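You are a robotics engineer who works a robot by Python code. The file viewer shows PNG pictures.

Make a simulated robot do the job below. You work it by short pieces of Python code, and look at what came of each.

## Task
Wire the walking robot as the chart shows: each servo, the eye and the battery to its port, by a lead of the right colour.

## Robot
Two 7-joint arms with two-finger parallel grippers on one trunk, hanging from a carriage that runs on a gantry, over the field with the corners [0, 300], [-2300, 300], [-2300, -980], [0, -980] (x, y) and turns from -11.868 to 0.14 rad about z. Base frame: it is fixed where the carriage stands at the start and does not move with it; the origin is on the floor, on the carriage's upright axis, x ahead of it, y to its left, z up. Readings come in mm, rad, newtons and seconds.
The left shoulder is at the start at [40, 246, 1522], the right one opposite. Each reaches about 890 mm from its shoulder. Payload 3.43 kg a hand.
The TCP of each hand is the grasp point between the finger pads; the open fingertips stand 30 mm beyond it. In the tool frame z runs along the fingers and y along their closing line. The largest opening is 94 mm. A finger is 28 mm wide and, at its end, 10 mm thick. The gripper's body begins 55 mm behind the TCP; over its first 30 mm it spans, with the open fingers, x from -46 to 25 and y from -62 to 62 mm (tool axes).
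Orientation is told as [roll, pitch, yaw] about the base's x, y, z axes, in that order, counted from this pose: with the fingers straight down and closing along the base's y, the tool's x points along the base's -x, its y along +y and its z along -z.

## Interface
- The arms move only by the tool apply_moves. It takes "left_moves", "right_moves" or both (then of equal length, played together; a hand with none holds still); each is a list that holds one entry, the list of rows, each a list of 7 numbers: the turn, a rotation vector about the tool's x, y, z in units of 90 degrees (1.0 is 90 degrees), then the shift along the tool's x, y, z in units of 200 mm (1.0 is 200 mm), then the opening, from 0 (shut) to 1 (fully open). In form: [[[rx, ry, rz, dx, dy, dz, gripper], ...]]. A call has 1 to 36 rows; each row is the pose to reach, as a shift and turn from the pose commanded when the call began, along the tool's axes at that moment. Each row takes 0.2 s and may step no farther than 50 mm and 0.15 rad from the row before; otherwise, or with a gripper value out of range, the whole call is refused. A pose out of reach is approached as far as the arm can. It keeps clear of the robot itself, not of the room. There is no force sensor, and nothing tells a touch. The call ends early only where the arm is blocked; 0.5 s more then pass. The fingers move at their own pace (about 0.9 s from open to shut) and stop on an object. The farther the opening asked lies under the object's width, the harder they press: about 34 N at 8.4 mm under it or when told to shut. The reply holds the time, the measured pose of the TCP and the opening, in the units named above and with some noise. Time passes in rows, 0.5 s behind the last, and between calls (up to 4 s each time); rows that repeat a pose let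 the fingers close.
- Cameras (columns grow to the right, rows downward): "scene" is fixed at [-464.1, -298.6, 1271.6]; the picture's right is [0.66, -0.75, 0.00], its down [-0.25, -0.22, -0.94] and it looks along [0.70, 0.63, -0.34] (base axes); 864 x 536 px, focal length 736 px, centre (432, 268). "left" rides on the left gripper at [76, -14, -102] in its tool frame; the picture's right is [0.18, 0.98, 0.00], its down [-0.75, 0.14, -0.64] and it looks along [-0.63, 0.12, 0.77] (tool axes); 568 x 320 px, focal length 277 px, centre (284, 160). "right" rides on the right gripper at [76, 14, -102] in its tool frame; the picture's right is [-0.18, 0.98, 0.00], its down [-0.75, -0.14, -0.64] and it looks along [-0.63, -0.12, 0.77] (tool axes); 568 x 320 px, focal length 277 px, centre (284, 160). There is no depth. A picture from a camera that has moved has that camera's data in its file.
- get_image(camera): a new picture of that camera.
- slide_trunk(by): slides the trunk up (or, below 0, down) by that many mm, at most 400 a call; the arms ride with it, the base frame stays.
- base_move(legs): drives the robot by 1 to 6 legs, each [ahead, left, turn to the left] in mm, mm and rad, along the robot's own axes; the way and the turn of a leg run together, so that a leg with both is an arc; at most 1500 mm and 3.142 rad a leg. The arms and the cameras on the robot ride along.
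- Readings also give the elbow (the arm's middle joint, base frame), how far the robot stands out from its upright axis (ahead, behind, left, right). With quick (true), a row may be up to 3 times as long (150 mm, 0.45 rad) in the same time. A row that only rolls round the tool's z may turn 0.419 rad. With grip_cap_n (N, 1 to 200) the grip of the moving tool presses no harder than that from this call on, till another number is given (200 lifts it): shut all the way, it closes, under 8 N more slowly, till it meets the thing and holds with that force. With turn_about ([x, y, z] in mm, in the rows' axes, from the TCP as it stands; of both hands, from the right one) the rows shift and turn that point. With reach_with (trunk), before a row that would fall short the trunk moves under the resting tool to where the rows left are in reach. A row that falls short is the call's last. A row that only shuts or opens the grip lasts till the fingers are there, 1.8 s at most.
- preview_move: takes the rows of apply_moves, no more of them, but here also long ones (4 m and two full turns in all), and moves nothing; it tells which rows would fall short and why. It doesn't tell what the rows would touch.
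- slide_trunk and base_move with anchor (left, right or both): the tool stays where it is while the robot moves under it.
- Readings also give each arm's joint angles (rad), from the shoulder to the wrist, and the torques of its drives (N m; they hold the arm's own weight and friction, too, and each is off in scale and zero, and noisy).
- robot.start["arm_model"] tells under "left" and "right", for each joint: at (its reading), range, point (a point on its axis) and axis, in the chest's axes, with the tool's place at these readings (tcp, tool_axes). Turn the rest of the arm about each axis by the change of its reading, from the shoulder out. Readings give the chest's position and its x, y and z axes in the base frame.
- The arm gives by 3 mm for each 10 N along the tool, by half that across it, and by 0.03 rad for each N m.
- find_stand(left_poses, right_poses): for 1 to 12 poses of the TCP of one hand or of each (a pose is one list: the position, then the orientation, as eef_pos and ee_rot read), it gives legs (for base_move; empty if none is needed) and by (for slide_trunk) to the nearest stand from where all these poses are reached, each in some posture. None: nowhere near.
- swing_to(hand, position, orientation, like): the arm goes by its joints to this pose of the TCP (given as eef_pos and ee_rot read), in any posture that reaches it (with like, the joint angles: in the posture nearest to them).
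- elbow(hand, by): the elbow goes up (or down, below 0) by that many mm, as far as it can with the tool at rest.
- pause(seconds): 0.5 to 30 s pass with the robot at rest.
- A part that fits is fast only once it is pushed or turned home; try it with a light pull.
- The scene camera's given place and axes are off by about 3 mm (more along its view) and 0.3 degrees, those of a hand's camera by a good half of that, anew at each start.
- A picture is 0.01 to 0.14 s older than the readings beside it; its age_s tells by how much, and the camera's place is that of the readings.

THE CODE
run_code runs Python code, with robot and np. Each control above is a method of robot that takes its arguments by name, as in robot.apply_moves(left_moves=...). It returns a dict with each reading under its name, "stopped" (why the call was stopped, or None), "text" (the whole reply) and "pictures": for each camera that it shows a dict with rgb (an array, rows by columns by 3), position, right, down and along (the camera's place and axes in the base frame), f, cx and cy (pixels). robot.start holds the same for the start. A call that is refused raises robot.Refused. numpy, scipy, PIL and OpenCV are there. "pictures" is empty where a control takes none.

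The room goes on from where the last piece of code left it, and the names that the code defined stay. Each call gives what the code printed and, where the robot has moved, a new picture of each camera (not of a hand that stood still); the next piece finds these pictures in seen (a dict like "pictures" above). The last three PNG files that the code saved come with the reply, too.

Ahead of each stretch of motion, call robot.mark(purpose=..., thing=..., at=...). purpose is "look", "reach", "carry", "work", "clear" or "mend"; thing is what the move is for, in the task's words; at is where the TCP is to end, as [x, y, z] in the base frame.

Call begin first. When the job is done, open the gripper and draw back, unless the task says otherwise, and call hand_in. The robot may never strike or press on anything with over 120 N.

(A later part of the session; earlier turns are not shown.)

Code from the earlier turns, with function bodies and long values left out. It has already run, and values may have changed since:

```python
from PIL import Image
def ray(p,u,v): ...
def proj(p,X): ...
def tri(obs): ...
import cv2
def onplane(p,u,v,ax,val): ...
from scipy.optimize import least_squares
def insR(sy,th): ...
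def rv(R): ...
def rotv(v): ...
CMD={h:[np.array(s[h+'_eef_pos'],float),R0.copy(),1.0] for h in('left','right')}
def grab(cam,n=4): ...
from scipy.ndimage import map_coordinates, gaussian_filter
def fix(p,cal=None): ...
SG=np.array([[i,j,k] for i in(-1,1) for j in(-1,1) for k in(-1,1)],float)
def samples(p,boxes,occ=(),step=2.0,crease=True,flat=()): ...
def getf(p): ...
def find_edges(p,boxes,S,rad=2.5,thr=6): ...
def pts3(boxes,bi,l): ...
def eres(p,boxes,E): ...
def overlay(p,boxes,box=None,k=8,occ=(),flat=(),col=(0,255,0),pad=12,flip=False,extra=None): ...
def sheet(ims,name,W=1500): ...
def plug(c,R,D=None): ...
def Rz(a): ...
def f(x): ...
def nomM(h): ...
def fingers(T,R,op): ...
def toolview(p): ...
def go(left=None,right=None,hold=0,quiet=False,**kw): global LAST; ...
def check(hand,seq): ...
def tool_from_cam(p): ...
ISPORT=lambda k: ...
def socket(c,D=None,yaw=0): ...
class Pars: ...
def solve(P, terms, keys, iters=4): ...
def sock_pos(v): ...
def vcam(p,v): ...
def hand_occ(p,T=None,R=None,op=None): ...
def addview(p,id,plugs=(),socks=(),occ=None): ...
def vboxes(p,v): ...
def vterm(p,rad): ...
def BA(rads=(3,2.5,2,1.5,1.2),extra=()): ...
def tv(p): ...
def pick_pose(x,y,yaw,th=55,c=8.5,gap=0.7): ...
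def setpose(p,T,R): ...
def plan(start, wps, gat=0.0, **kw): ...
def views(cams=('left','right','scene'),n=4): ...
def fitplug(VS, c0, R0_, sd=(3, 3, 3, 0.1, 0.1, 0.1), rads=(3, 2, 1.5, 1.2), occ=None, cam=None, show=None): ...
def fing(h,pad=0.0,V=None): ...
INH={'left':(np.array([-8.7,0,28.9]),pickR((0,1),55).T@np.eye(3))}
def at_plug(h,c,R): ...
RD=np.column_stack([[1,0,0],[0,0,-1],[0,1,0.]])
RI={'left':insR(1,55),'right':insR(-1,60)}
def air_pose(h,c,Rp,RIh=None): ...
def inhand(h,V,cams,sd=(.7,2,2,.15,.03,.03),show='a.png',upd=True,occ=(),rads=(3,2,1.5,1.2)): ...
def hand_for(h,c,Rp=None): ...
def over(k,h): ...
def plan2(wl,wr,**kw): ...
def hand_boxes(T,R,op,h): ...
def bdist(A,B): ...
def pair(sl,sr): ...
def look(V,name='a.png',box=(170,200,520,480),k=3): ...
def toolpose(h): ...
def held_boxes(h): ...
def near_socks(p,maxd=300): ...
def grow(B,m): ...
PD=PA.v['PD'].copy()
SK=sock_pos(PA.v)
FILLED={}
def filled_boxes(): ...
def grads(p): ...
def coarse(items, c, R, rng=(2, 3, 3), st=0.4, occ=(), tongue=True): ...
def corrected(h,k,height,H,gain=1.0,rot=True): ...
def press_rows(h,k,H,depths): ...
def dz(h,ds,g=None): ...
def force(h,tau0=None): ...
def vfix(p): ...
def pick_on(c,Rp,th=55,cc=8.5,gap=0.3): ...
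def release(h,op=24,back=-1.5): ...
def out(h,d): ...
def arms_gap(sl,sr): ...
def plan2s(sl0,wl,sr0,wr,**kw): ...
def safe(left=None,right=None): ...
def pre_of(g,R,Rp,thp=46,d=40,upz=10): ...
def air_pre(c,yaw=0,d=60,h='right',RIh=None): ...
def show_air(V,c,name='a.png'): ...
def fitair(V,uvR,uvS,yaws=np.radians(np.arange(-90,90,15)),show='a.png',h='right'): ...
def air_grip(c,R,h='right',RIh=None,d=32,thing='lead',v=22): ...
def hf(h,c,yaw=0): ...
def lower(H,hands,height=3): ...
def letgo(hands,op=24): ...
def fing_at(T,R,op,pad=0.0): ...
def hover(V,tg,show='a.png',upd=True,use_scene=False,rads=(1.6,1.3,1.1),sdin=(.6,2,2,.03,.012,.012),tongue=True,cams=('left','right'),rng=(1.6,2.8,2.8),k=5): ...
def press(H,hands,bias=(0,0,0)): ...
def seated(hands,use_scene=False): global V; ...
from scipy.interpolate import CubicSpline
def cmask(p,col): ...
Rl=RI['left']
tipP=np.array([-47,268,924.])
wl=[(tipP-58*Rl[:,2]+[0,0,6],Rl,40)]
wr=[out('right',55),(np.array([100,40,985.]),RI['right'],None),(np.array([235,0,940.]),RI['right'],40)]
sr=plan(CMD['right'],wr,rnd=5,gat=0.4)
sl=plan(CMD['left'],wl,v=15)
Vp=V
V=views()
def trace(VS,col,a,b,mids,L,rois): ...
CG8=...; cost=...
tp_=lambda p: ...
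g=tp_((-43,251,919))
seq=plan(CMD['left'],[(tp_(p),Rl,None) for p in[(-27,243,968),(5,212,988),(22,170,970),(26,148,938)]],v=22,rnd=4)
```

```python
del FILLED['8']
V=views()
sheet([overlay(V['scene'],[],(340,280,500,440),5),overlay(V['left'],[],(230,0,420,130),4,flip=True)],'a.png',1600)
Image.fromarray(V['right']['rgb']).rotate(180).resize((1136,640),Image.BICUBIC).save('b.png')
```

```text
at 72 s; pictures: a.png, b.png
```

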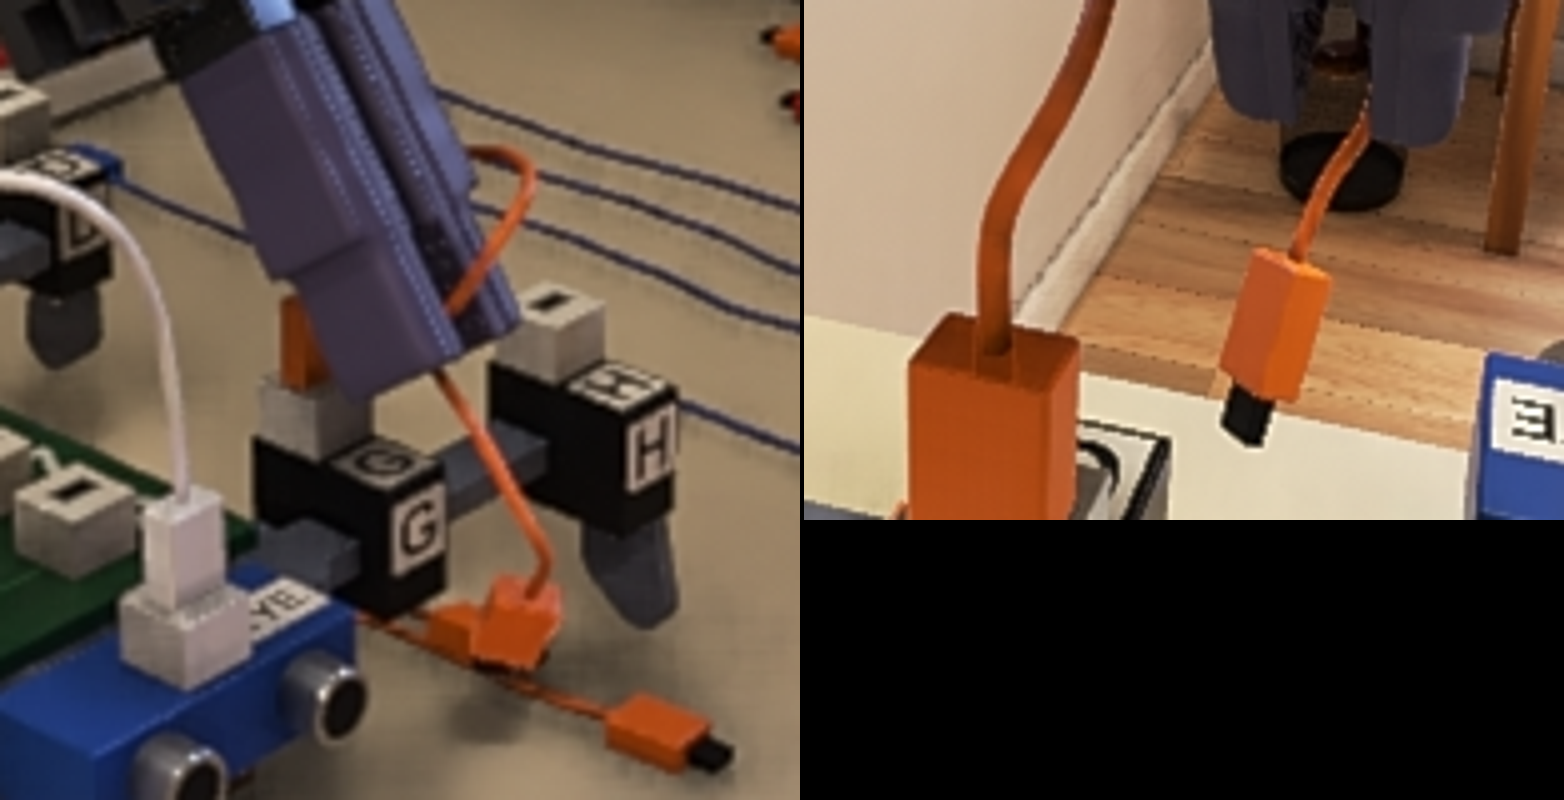

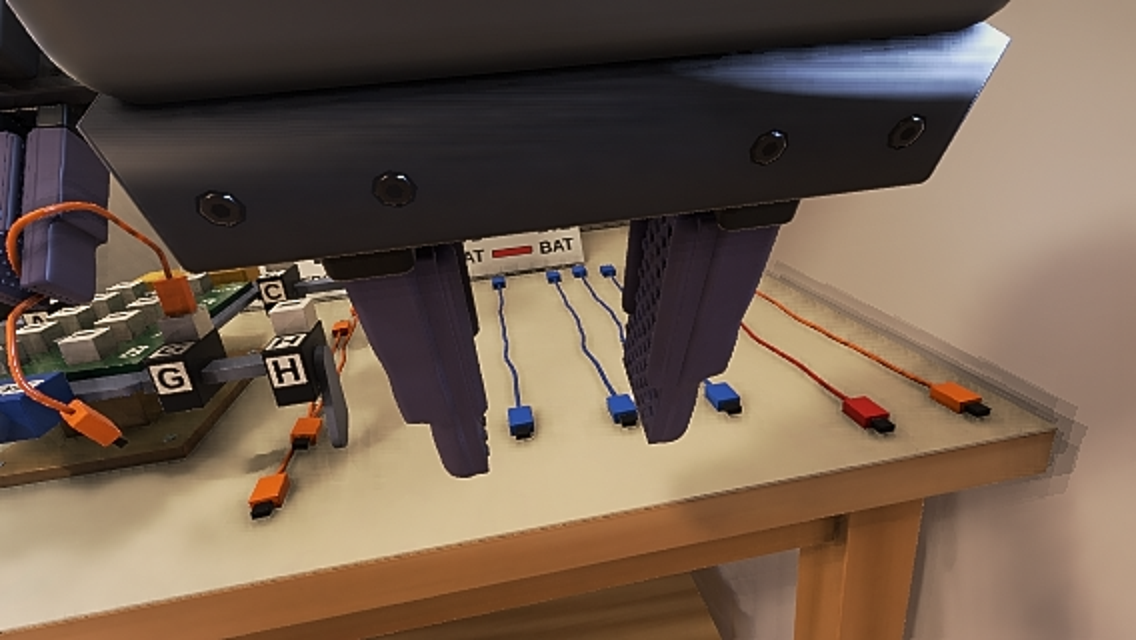

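```python
L_,R_,S_=[fix(V[c]) for c in('left','right','scene')]
tip,e1=tri([(L_,309.7,21),(R_,507,99)]); rear,e2=tri([(L_,296.5,65),(R_,532,116),(S_,447,398.4)]); print(tip,rear,e1,e2,np.linalg.norm(tip-rear))
def fit_any(VS,tip,rear,show='a.png',occ=None):
    a=(tip-rear)/np.linalg.norm(tip-rear); X=(tip+rear)/2-a*PD[4]/2; x0=np.cross(a,[0,1,0.3]); x0/=np.linalg.norm(x0); Rb=np.column_stack([x0,a,np.cross(x0,a)])
    occ=fing('right')+fing('left') if occ is None else occ; items=[(p,fix(p)) for p in VS]; best=None
    for ang in np.radians(np.arange(0,180,12)):
        R=Rb@rotv([0,ang,0]); g=coarse(items,X,R,rng=(2.4,2.4,2.4),st=0.6,occ=occ); c=X+R@g; sc=0
        for p,q in items:
            B=plug(c,R); S=samples(q,B,occ,step=1.5)
            if not S: continue
            uv=proj(q,pts3(B,np.array([a_[0] for a_ in S]),np.array([a_[1] for a_ in S])))-.5; nn=np.array([a_[2] for a_ in S]); GX,GY=grads(p); m=0
            for ch in range(3): m=m+(map_coordinates(GX[...,ch],[uv[:,1],uv[:,0]],order=1)*nn[:,0]+map_coordinates(GY[...,ch],[uv[:,1],uv[:,0]],order=1)*nn[:,1])**2
            sc+=np.minimum(np.sqrt(m),35).mean()
        if best is None or sc>best[0]: best=(sc,c,R)
    return fitplug(VS,best[1],best[2],sd=(2,2,2,.15,.2,.15),occ=occ,show=show,rads=(2.5,2,1.6,1.3,1.1))
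cA,RA=fit_any([V['left'],V['right'],V['scene']],tip,rear); print(cA,'\n',RA)
```

```text
[ 37.33 142.68 865.8 ] [ 33.44 130.06 891.36] [array([ 0.7, -0.3]), array([ 0.7, -0.1])] [array([0.4, 0.5]), array([ 0.2, -0.6]), array([-0.4, -0.2])] 28.77580201717404
  fit [(112, 0.25), (70, 0.39), (45, 0.44)] sd [0.06 0.04 0.04] [0.3 0.4 0.4]
[ 35.23 134.46 881.56] 
 [[ 0.65  0.14  0.75]
 [-0.7   0.48  0.53]
 [-0.28 -0.87  0.41]]
at 72 s; pictures: a.png
```

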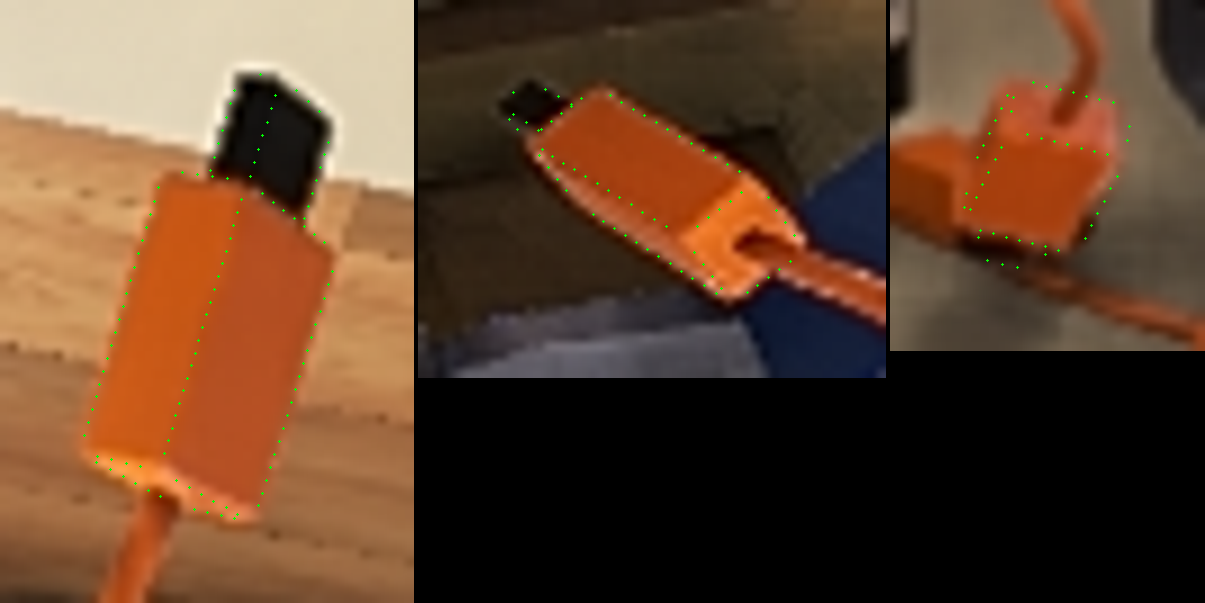

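```python
COL='orange'
p,Rg=air_pose('right',cA,RA)
seq=plan(CMD['right'],[(p-70*Rg[:,2]+[25,-10,10],Rg,32),(p-30*Rg[:,2],Rg,None),(p,Rg,None)],v=32,rnd=3)
check('right',seq); pair([tuple(CMD['left'])],seq); safe(right=seq)
robot.mark(purpose='mend',thing='orange lead (the plug that came out)',at=p.tolist())
r=go(right=seq+[seq[-1],(p,Rg,0.0)])
T,Rt=toolpose('right'); ci=Rt.T@(cA-T); ci[1]=0; INH['right']=(ci,Rg.T@RA)
V=views(); inhand('right',V,['right','left'])
```

```text
right 13 rows ok True margin 0.65 j4 {'wallx': 215, 'wally': 565, 'sill': 129, 'chart': 380, 'table': 49, 'walker': -1} | every row is in reach
hands gap [191 171 147 123 101  80  61  47  40  25  22  21  21] 
plug dist [234 214 189 165 142 120  99  81  67  53  52  59  63]
both: every row is in reach
l [ 25.9 164.8 963.1] err [-0.1 -0.4  0.5] [ 4. -2.  5.] op 7.9 q [-0.15  1.16 -1.44  2.1  -0.   -0.33 -0.06]
r [ 19.5 116.1 895. ] err [-0.6  1.4 -1. ] [ 2. -4. -2.] op 0.0 q [-0.35  0.24 -1.5   1.31  0.64  0.04  0.37]
t 76.4 chest [-1.5, 0.3, 1520.6]
  fit [(10, 0.23), (23, 0.22)] sd [0.37 0.18 0.4 ] [2.  1.3 1.2]
right plug [ 34.6  135.62 880.75] tilt [ 34.9  -0.1 -48. ] in tool [-1.68 -0.08 28.45] change [ 0.03  1.15 -0.31] [ 5.7 -2.8 -2. ]
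at 77 s; pictures: scene, right, a.png
```

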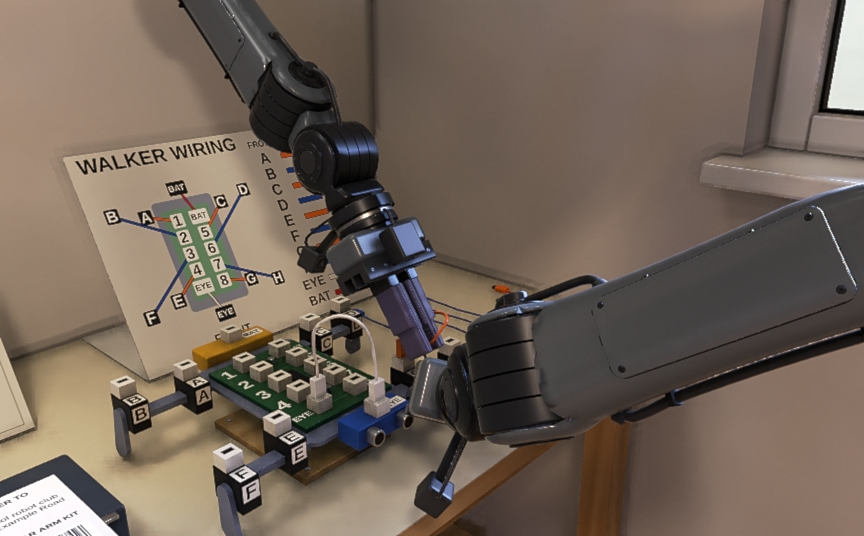

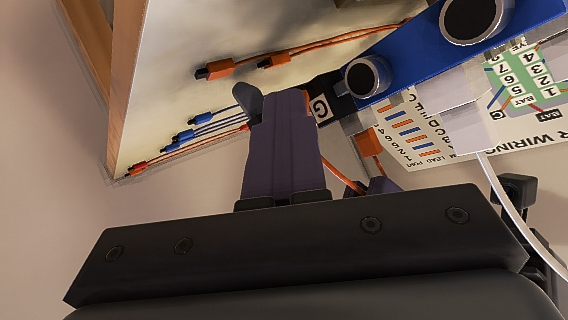

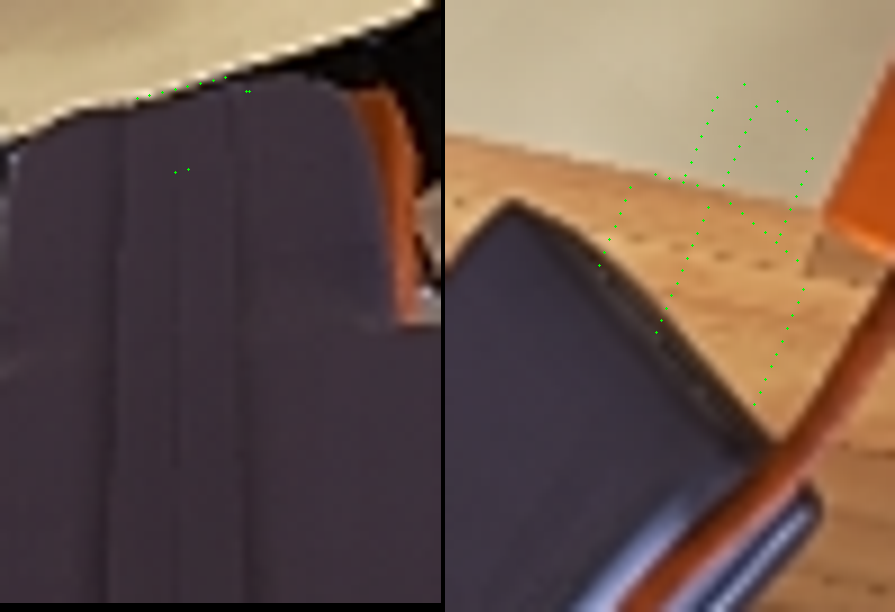

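```python
V=views()
sheet([overlay(V['left'],[],(230,0,420,130),4,flip=True),overlay(V['right'],[],(220,40,420,220),3.5,flip=True)],'a.png',1600)
```

```text
at 77 s; pictures: a.png
```

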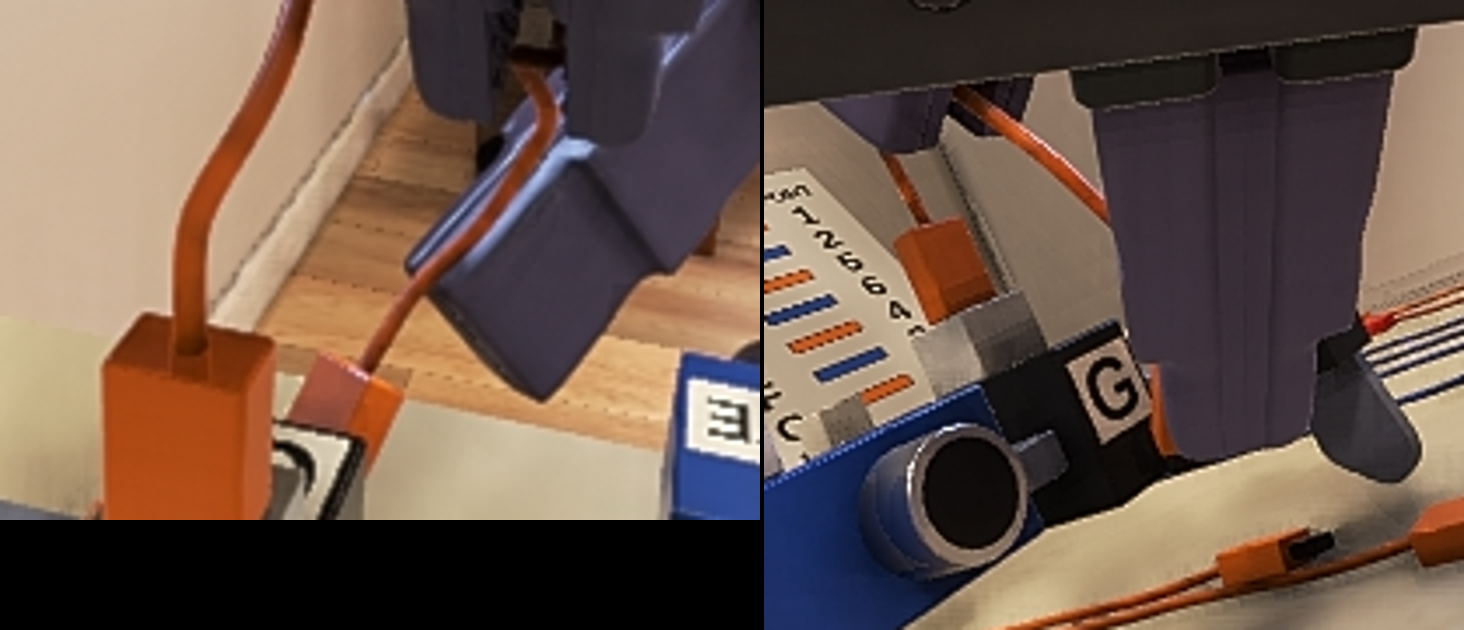

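```python
wr=[out('right',45),(*air_pre((62,115,905),-0.4,75),None)]
sr=plan(CMD['right'],[(wr[0][0],wr[0][1],50),wr[1]],v=25,rnd=3)
sl=plan(CMD['left'],[(tp_((58,120,980)),Rl,None)],v=14); sl=[tuple(CMD['left'])]*3+sl
pair(sl,sr); n=max(len(sl),len(sr)); safe(sl+[sl[-1]]*(n-len(sl)),sr+[sr[-1]]*(n-len(sr)))
robot.mark(purpose='mend',thing='orange lead (the plug that came out)',at=sr[-1][0].tolist())
r=go(left=sl,right=sr)
```

```text
hands gap [17 21 25 33 44 54 63 71 77 77] 
plug dist [ 59  53  56  63  71  80  88  97 103 105]
both: every row is in reach
l [  58.5  137.3 1004.1] err [ 0.5  0.1 -0.5] [ 4. -1.  3.] op 7.9 q [-0.09  1.17 -1.39  2.24 -0.11 -0.46  0.04]
r [ 28.   31.9 931.6] err [ 1.  -0.2  0.6] [-4. -4.  4.] op 50.1 q [-0.19  0.52 -1.59  1.84  0.53 -0.74 -0.11]
t 79.2 chest [-1.5, 0.2, 1521.2]
at 79 s; pictures: scene, right, left
```

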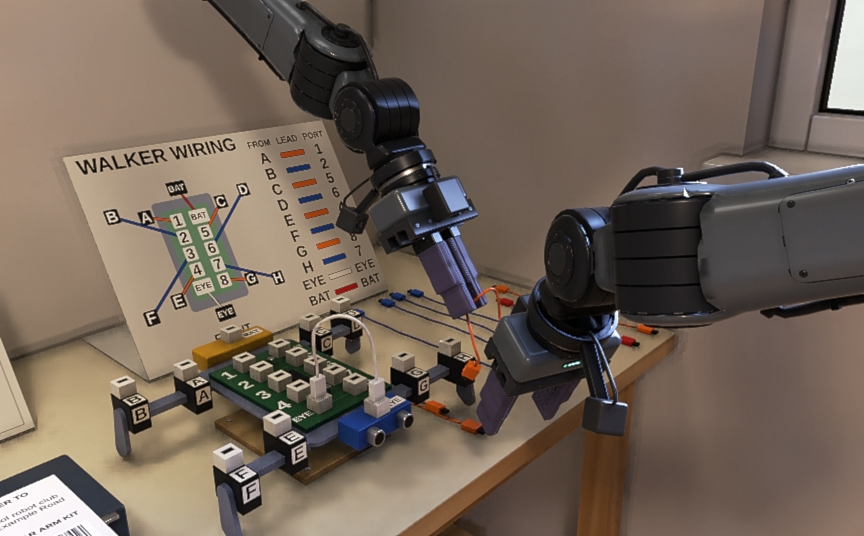

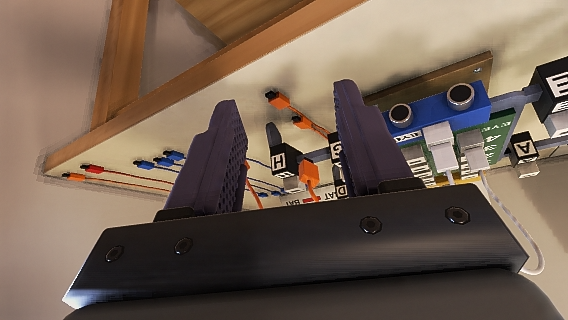

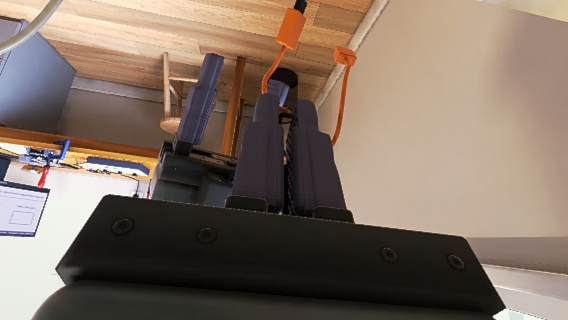

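```python
V=views()
sheet([overlay(V['left'],[],(220,0,400,130),3.5),overlay(V['right'],[],(200,60,380,220),3.5),overlay(V['scene'],[],(400,290,520,420),4)],'a.png',1800)
```

```text
at 81 s; pictures: a.png
```

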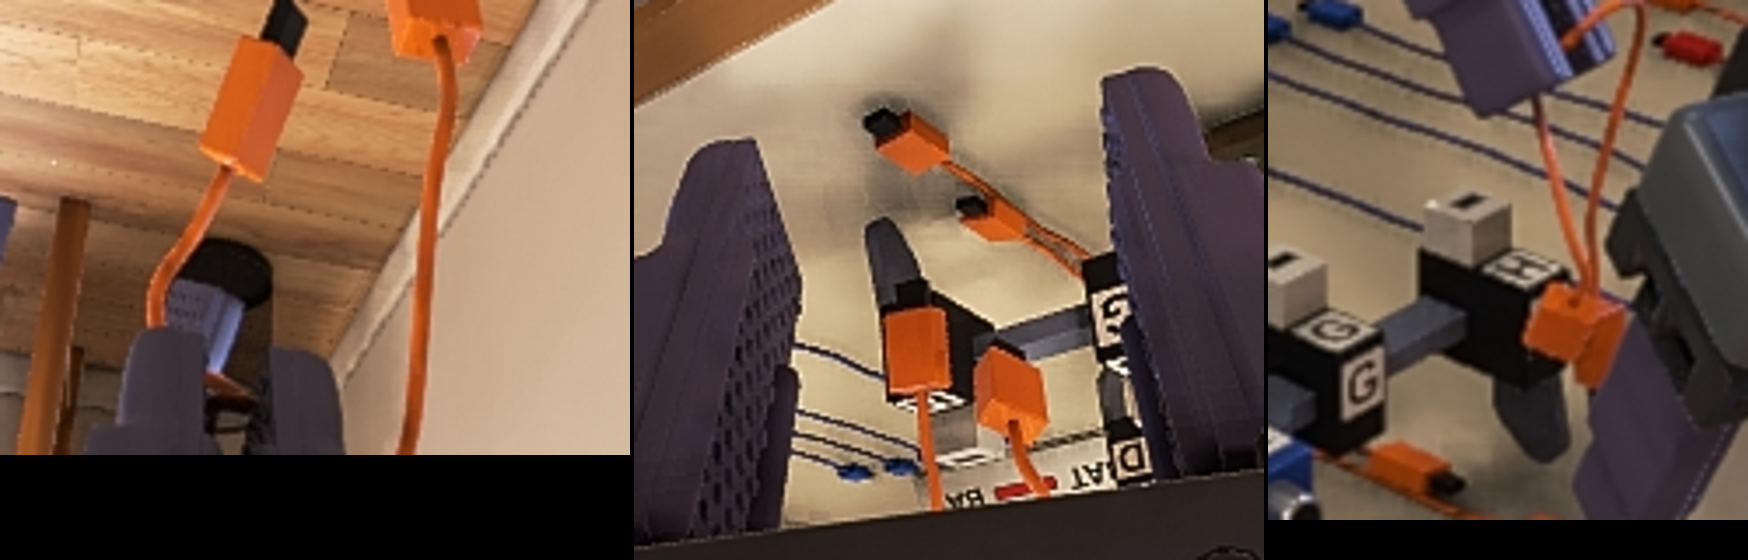

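```python
del FILLED['G']
L_,R_,S_=[fix(V[c]) for c in('left','right','scene')]
rear,e2=tri([(L_,220+443/3.5,40/3.5),(R_,200+(920-634)/3.5,60+390/3.5)]); print(rear,e2)
tip=onplane(R_,200+(910-634)/3.5,60+283/3.5,1,rear[1]); tip=rear+(tip-rear)/np.linalg.norm(tip-rear)*27.6
rear2,e2=tri([(L_,220+230/3.5,168/3.5),(R_,200+(1015-634)/3.5,60+428/3.5),(S_,400+(1575-1268)/4,290+300/4)]); print('other',rear2,e2)
cA,RA=fit_any([V['left'],V['right']],tip,rear); print(cA,'\n',RA)
```

```text
[ 89.19 127.47 906.07] [array([0.1, 0.1]), array([ 0.1, -0. ])]
other [ 56.43 110.31 926.74] [array([0. , 0.1]), array([ 0. , -0.1]), array([-0. , -0.1])]
  fit [(46, 0.36), (75, 0.26)] sd [0.05 0.08 0.11] [0.9 1.2 0.5]
[ 87.61 125.48 896.36] 
 [[ 0.99 -0.08  0.09]
 [-0.1  -0.11  0.99]
 [-0.07 -0.99 -0.12]]
at 81 s; pictures: a.png
```

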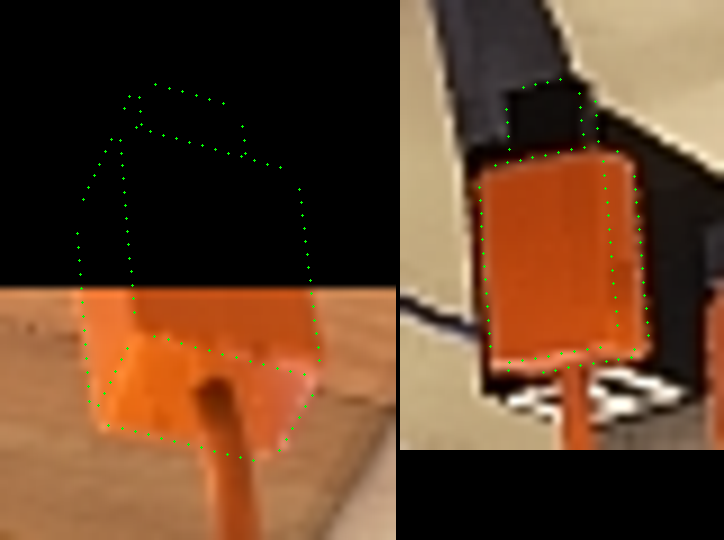

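```python
def air_pose(h,c,Rp,RIh=None,xt=-1.,h0=8.5):
    R=Rp@RD.T@(RI[h] if RIh is None else RIh)
    return c+Rp[:,1]*(10-h0)-R@np.array([xt,0,30.]),R
p,Rg=air_pose('right',cA,RA,insR(-1,44),xt=-4,h0=12); hz=RA[:,2]
seq=plan(CMD['right'],[(p-38*hz,Rg,28),(p,Rg,None)],v=20,rnd=3)
check('right',seq); pair([tuple(CMD['left'])],seq); safe(right=seq)
robot.mark(purpose='mend',thing='orange lead (its lower plug)',at=p.tolist())
r=go(right=seq,hold=1)
T,Rt=toolpose('right'); ci=Rt.T@(cA-T); INH['right']=(ci,Rg.T@RA)
V=views(); inhand('right',V,['right','left'],sd=(2,2,2,.1,.1,.1))
```

```text
right 8 rows ok True margin 0.67 j4 {'wallx': 352, 'wally': 577, 'sill': 272, 'chart': 395, 'table': 70, 'walker': 11} | every row is in reach
hands gap [74 68 61 57 46 32 22 18] 
plug dist [102  97  92  91  90  90  92  93]
both: every row is in reach
l [  58.2  137.5 1003.8] err [ 0.2  0.3 -0.8] [ 4. -2.  5.] op 7.9 q [-0.09  1.17 -1.39  2.24 -0.11 -0.46  0.04]
r [ 87.2 103.9 918.3] err [ 0.4  0.3 -0.7] [-3. -1.  1.] op 28.1 q [ 0.01  0.41 -1.45  1.68 -0.13 -0.59  0.14]
t 83.0 chest [-1.5, 0.3, 1521.0]
  fit [(88, 0.4), (37, 0.5)] sd [0.04 0.05 0.13] [0.7 1.3 0.4]
right plug [ 87.47 125.39 897.19] tilt [-11.7   1.7   4. ] in tool [-3.21  0.57 29.95] change [-0.18 -0.79 -0.25] [-5.3 -9.3 -3.1]
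at 83 s; pictures: scene, right, a.png
```

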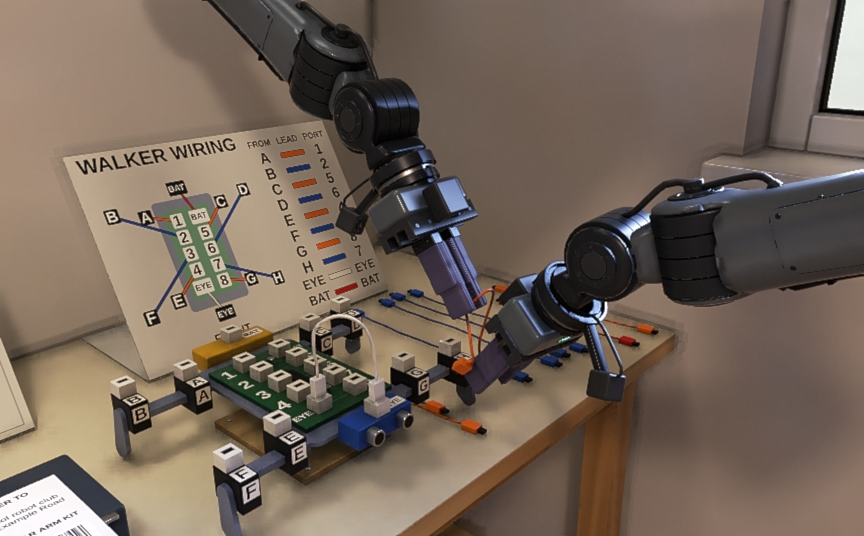

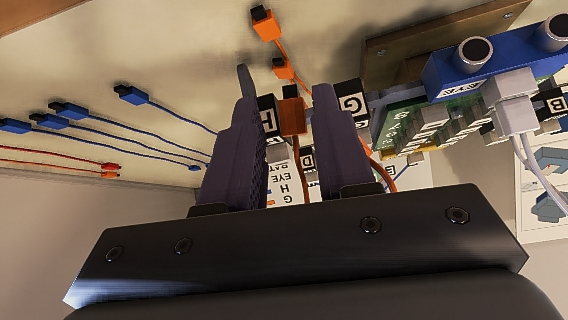

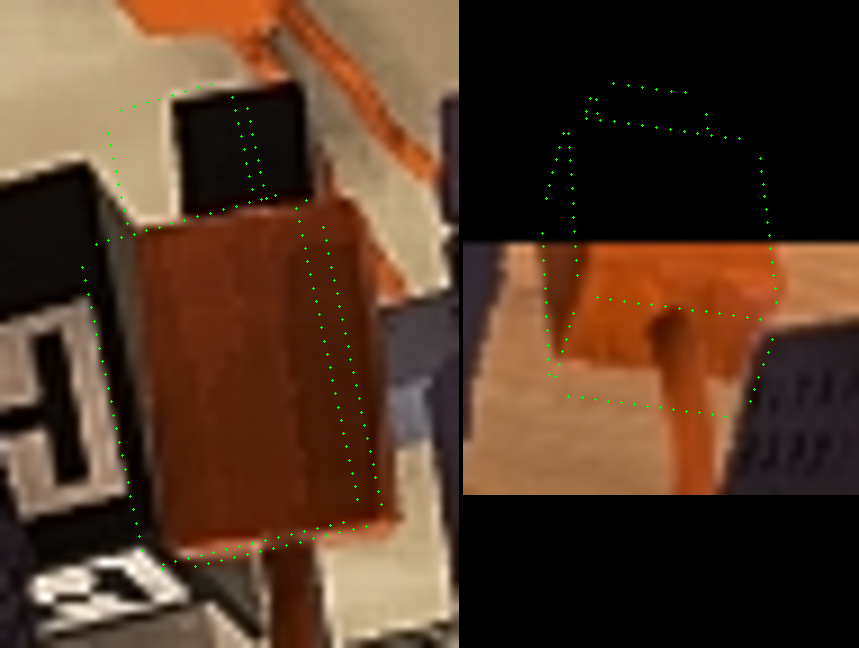

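```python
V=views(); occ=fing('left')+fing('right'); items=[(V[c],fix(V[c])) for c in('right','left')]
g=coarse(items,cA,RA,rng=(5,4,5),st=0.5,occ=occ); print(g)
c,R=fitplug([V['right'],V['left']],cA+RA@g,RA,sd=(2,2,2,.1,.2,.1),occ=occ,show='a.png',rads=(2.5,2,1.5,1.2)); print(c,np.degrees(rv(RA.T@R)))
p2,Rg2=air_pose('right',c,R,insR(-1,44),xt=-4,h0=12); print(p2-CMD['right'][0])
```

```text
[-2.  -0.5  2.5]
  fit [(136, 0.43), (40, 0.31)] sd [0.03 0.04 0.09] [0.6 0.6 0.2]
[ 85.81 128.01 896.47] [-3.26 -4.17  2.8 ]
[1.13 3.64 1.06]
at 83 s; pictures: a.png
```

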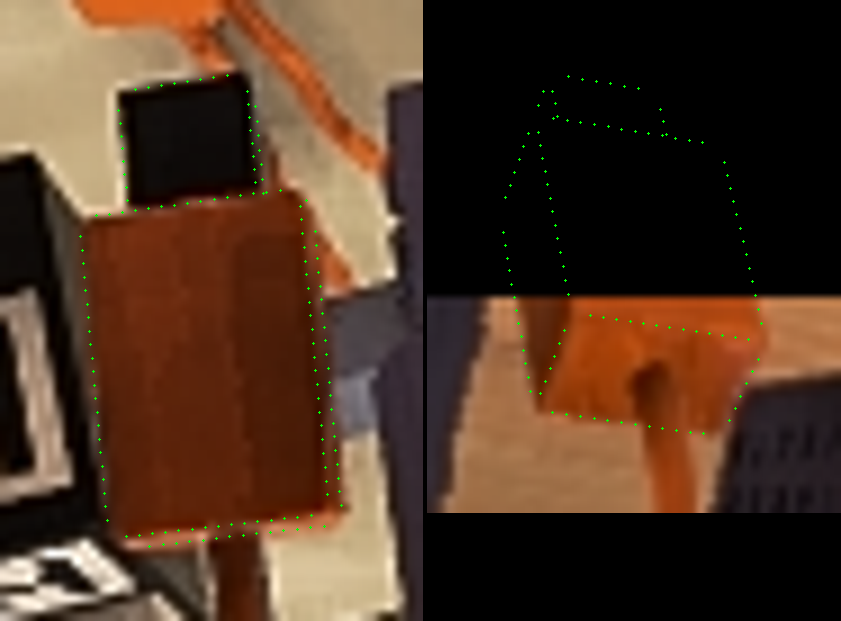

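```python
p=CMD['right'][0]+[-1.6,2.8,0]; Rg=CMD['right'][1]
r=go(right=[(p,Rg,CMD['right'][2]),(p,Rg,CMD['right'][2]),(p,Rg,0.0)],hold=1)
assert 11<r['right_opening']<15
T,Rt=toolpose('right'); ci=Rt.T@(c-T); ci[1]=0; a=Rt.T@R[:,1]; a[1]=0; a/=np.linalg.norm(a); x=np.array([0,-1,0.]); INH['right']=(ci,np.column_stack([x,a,np.cross(x,a)])); print(INH['right'])
wl=[(tp_((110,150,990)),Rl,None),(tp_((170,175,1000)),Rl,None)]
wr=[hf('right',(150,105,960)),hf('right',(220,115,1060))]
sl,sr=plan2(wl,wr,v=25); pair(sl,sr); safe(sl,sr)
robot.mark(purpose='mend',thing='orange lead',at=sr[-1][0].tolist())
r=go(left=sl,right=sr)
```

```text
l [  58.1  137.6 1003.8] err [ 0.1  0.4 -0.8] [ 4. -2.  5.] op 7.9 q [-0.09  1.17 -1.39  2.24 -0.11 -0.46  0.03]
r [ 85.7 106.9 918.6] err [ 0.5  0.5 -0.4] [-1. -1.  1.] op 12.9 q [ 0.01  0.4  -1.45  1.68 -0.12 -0.59  0.14]
t 84.4 chest [-1.5, 0.3, 1521.0]
(array([-2.2,  0. , 30.5]), array([[ 0.  ,  0.76, -0.65],
       [-1.  ,  0.  ,  0.  ],
       [ 0.  ,  0.65,  0.76]]))
hands gap [20 32 33 32 30 30 36 48 57 64 68] 
plug dist [89 79 70 63 60 60 63 70 79 86 90]
both: every row is in reach
l [ 169.1  192.1 1025.1] err [-0.9 -0.1  0.5] [ 4. -2.  5.] op 7.8 q [ 0.14  1.28 -1.22  2.21 -0.45 -0.26  0.32]
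r [ 220.8   90.8 1077.8] err [ 0.8  0.4 -0.4] [-0. -2.  1.] op 12.9 q [ 0.31  0.54 -1.24  2.04 -0.63 -0.54  0.54]
t 87.4 chest [-1.6, 0.3, 1521.1]
at 87 s; pictures: scene, right, left
```

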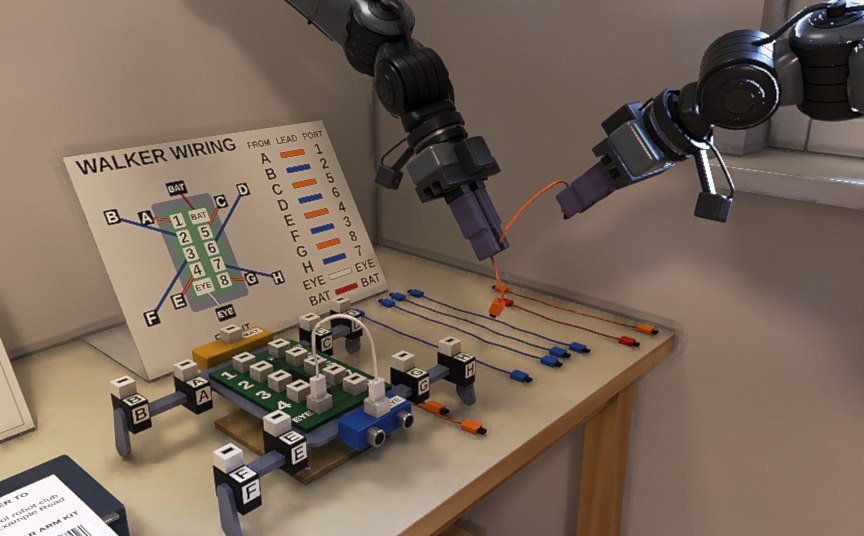

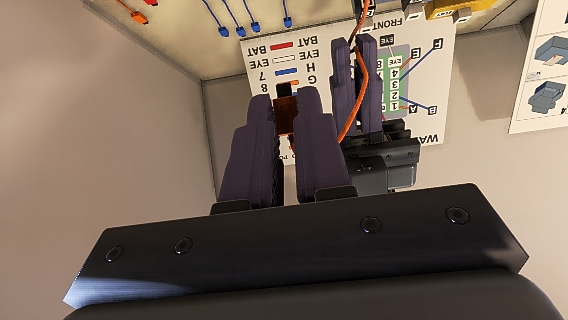

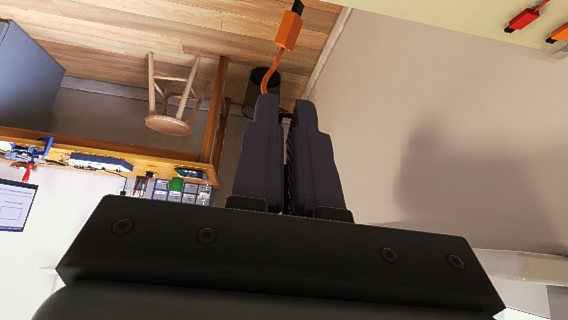

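```python
RL30=insR(1,60)
r=go(left=[(CMD['left'][0],CMD['left'][1],44/94)],hold=1,quiet=True)
seq=plan(CMD['left'],[(CMD['left'][0]+[5,50,-5],Rl,None),(*air_pre((208,148,890),0,72,'left',RL30),None)],v=25,rnd=4); safe(seq)
robot.mark(purpose='mend',thing='orange lead (its hanging plug)',at=seq[-1][0].tolist())
r=go(left=seq)
```

```text
l [206.5 233.9 916.3] err [-1.5 -1.1  0.3] [-0. -3.  1.] op 43.8 q [ 0.16  1.09 -1.23  1.8  -0.48 -0.16  0.18]
r [ 220.9   90.7 1077.7] err [ 0.9  0.3 -0.5] [-0. -3.  1.] op 12.9 q [ 0.31  0.54 -1.24  2.04 -0.63 -0.54  0.54]
t 91.1 chest [-1.4, 0.2, 1521.2]
at 91 s; pictures: scene, left
```

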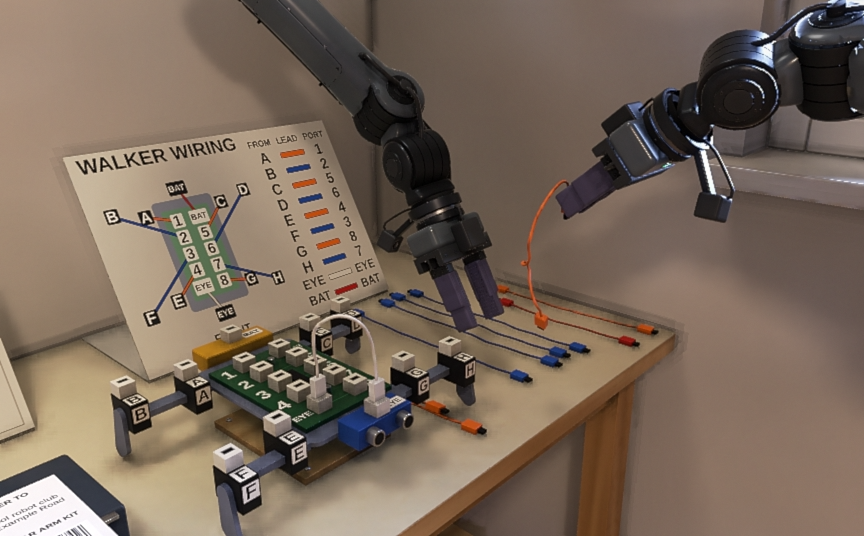

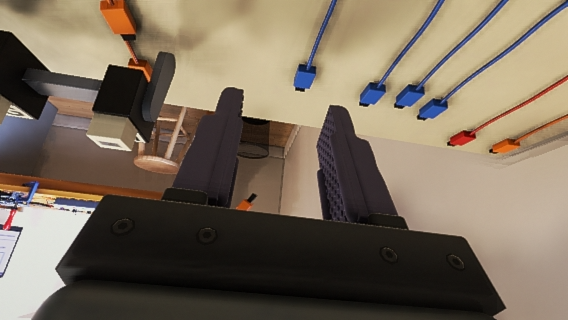

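```python
V=views()
def show_air(V,c,name='a.png',h='right'):
    S=fix(V['scene']);u,v=proj(S,c)
    sheet([overlay(V[h],[],(184,30,384,210),3.5),overlay(S,[],(u-50,v-55,u+50,v+50),6)],name); print(h,'crop (184,30) k3.5; scene crop',int(u-50),int(v-55),'k6 at x=704')
show_air(V,(208,148,890),h='left')
```

```text
left crop (184,30) k3.5; scene crop 480 284 k6 at x=704
at 91 s; pictures: a.png
```

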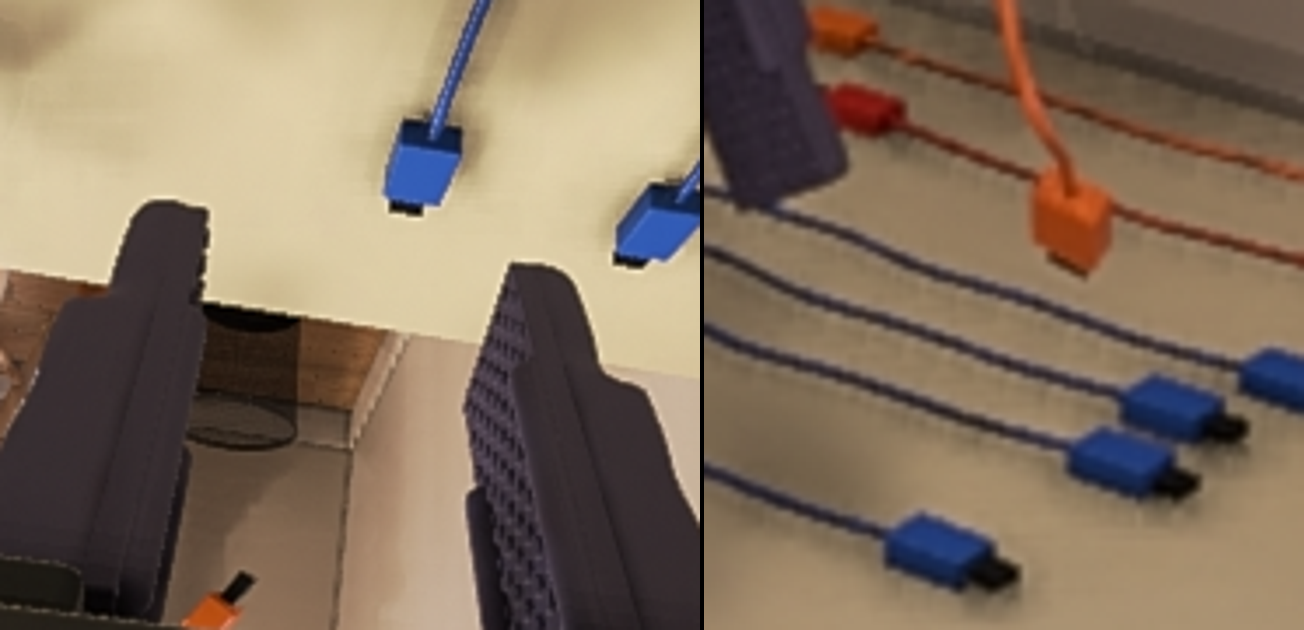

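```python
L_,R_,S_=[fix(V[c]) for c in('left','right','scene')]
tip,e1=tri([(L_,184+247/3.5,30+578/3.5),(S_,480+(1074-704)/6,284+268/6)]); print(tip,e1)
o,d=ray(S_,480+(1069-704)/6,284+193/6); ts=np.linspace(700,1000,600); Pq=o+ts[:,None]*d; k=np.abs(np.linalg.norm(Pq-tip,axis=1)-27.6); cand=Pq[[i for i in range(1,599) if k[i]<k[i-1] and k[i]<k[i+1]]]; print(cand,proj(L_,cand))
rear=cand[0]
cA,RA=fit_any([V['left'],V['scene']],tip,rear); print(cA,'\n',RA)
sheet([overlay(S_,[],(500,165,600,335),5),overlay(R_,[],(200,0,450,180),3)],'b.png')
```

```text
[199.6  127.43 913.26] [array([-0.4, -0.8]), array([ 0.3, -0.5])]
[[184.68 120.28 935.22]
 [221.51 143.84 916.45]] [[231.93 220.37]
 [283.23 197.29]]
  fit [(18, 0.25), (37, 0.34)] sd [0.17 0.32 0.15] [0.6 1.1 1. ]
[191.56 123.78 926.49] 
 [[ 0.17  0.53  0.83]
 [-0.95  0.32 -0.02]
 [-0.28 -0.78  0.56]]
at 91 s; pictures: a.png, b.png
```

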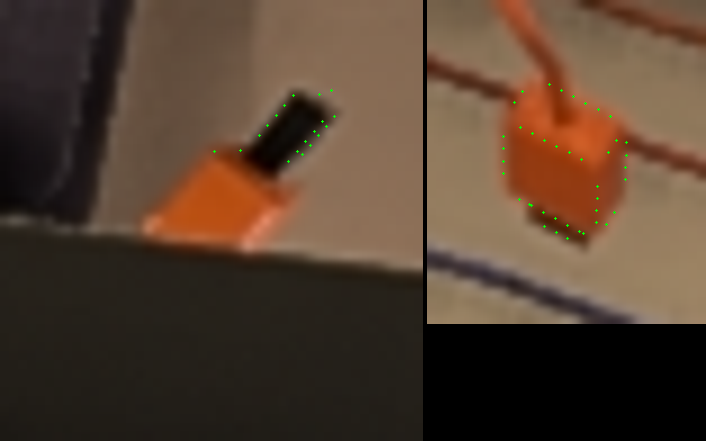

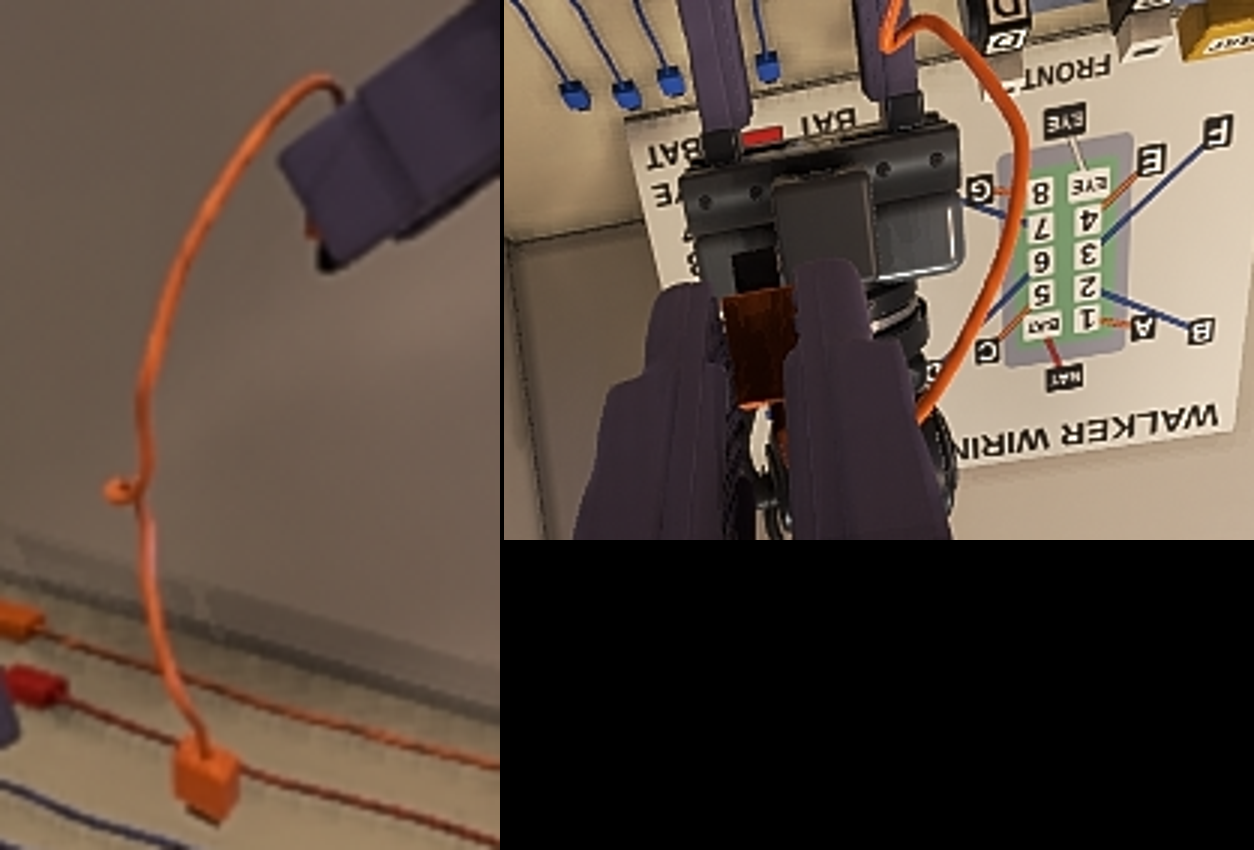

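```python
def walker_pts():
    P=[]
    for k,X in SK.items():
        P+=[X+[a,b,0] for a in(-9,9) for b in(-9,9)]
        if k in FILLED: P+=[X+[a,b,20] for a in(-7,7) for b in(-3.5,3.5)]
    for k in 'ABCDEFGH': P+=[SK[k]+[a,b,z] for a in(-11,16) for b in(-32,11) for z in(-14,-45)]
    for k,w in(('bat',50),('eye',37)): P+=[SK[k]+[a,b,-14] for a in(-w,0,w) for b in(-22,14)]
    return np.array(P)
ARCH={}
def arch(a,b,top):
    A=SK[a]+[0,0,20];B=SK[b]+[0,0,20]; t=np.linspace(0,np.pi,25)[:,None]
    return (A+B)/2-(B-A)/2*np.cos(t)+np.sin(t)**0.7*[0,0,top-(A[2]+B[2])/2]
ARCH['white']=arch('EYE','eye',997)
def pdist(P,B): return min(np.linalg.norm(np.maximum(np.abs((P-c)@R)-h,0),axis=1).min() for c,R,h in B)
def obst(h,seq,held=True):
    W=walker_pts(); Bs=[hand_boxes(p,R,max(13,g*94),h)+(plug(p+R@INH[h][0],R@INH[h][1]) if held else []) for p,R,g in seq]
    print(h,'walker',np.round([pdist(W,B) for B in Bs]).astype(int))
    for n,C in ARCH.items():
        d=np.round([pdist(C,B) for B in Bs]).astype(int)
        if d.min()<25: print(h,n,d)
sh=np.array([70,0,0.]); cB=cA+sh
p,Rg=air_pose('left',cB,RA,insR(-1,60)); print(Rg)
sl=plan(CMD['left'],[(np.array([185,200,965.]),rotv(rv(Rg@CMD['left'][1].T)*0.45)@CMD['left'][1],None),(p-55*Rg[:,2]+[0,0,0],Rg,None)],v=25,rnd=8)
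sr=plan(CMD['right'],[(CMD['right'][0]+sh,CMD['right'][1],None)],v=15)
check('left',sl+plan(sl[-1],[(p,Rg,None)])); obst('left',sl,False); pair(sl,sr); arms_gap(sl,sr+[sr[-1]]*(len(sl)-len(sr)))
```

```text
[[-0.45 -0.17  0.88]
 [ 0.18  0.95  0.27]
 [-0.87  0.28 -0.4 ]]
left 21 rows ok True margin 0.33 j5 {'wallx': 235, 'wally': 105, 'sill': 194, 'chart': 178, 'table': 55, 'walker': -2} | every row is in reach
left walker [49 49 47 45 43 44 47 49 45 28 21 22 28 35 45 53 59]
hands gap [123 119 116 116 120 125 129 128 126 122 117 113 110 107 105 104 104] 
plug dist [188 182 176 171 167 163 158 152 146 141 137 133 131 129 128 128 128]
both: every row is in reach
arms gap [129 125 123 125 129 133 136 134 131 128 124 120 117 115 114 113 113]
at 91 s; pictures: scene
```

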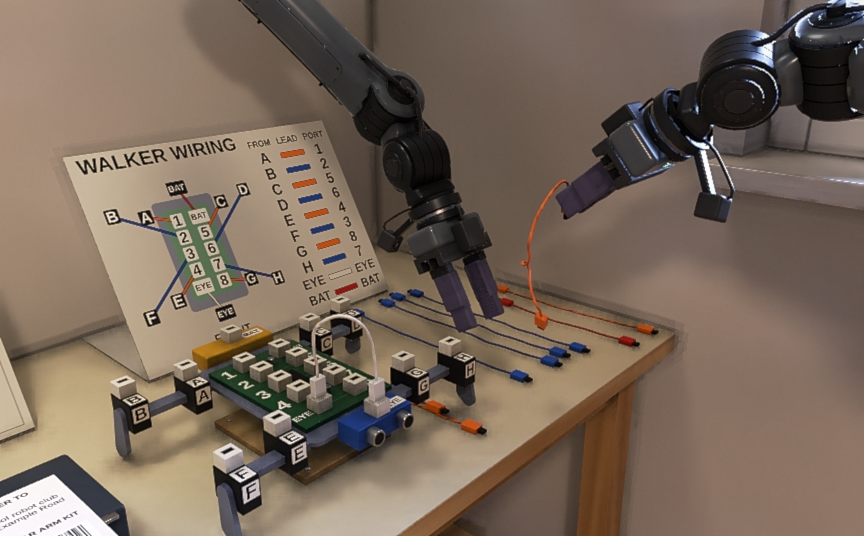

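```python
robot.mark(purpose='mend',thing='orange lead (its hanging plug)',at=sl[-1][0].tolist())
r=go(left=sl,right=sr)
```

```text
l [187.2 102.7 958.9] err [-0.2  1.4  0.8] [-1.  3. -2.] op 43.8 q [-0.59  0.08 -0.95  1.48  1.25  0.16  0.03]
r [ 289.2   90.8 1079. ] err [-0.8  0.4  0.8] [-0. -3.  1.] op 12.9 q [ 0.43  0.49 -1.17  1.9  -0.75 -0.42  0.61]
t 94.9 chest [-0.9, 0.0, 1521.8]
at 95 s; pictures: scene, right, left
```

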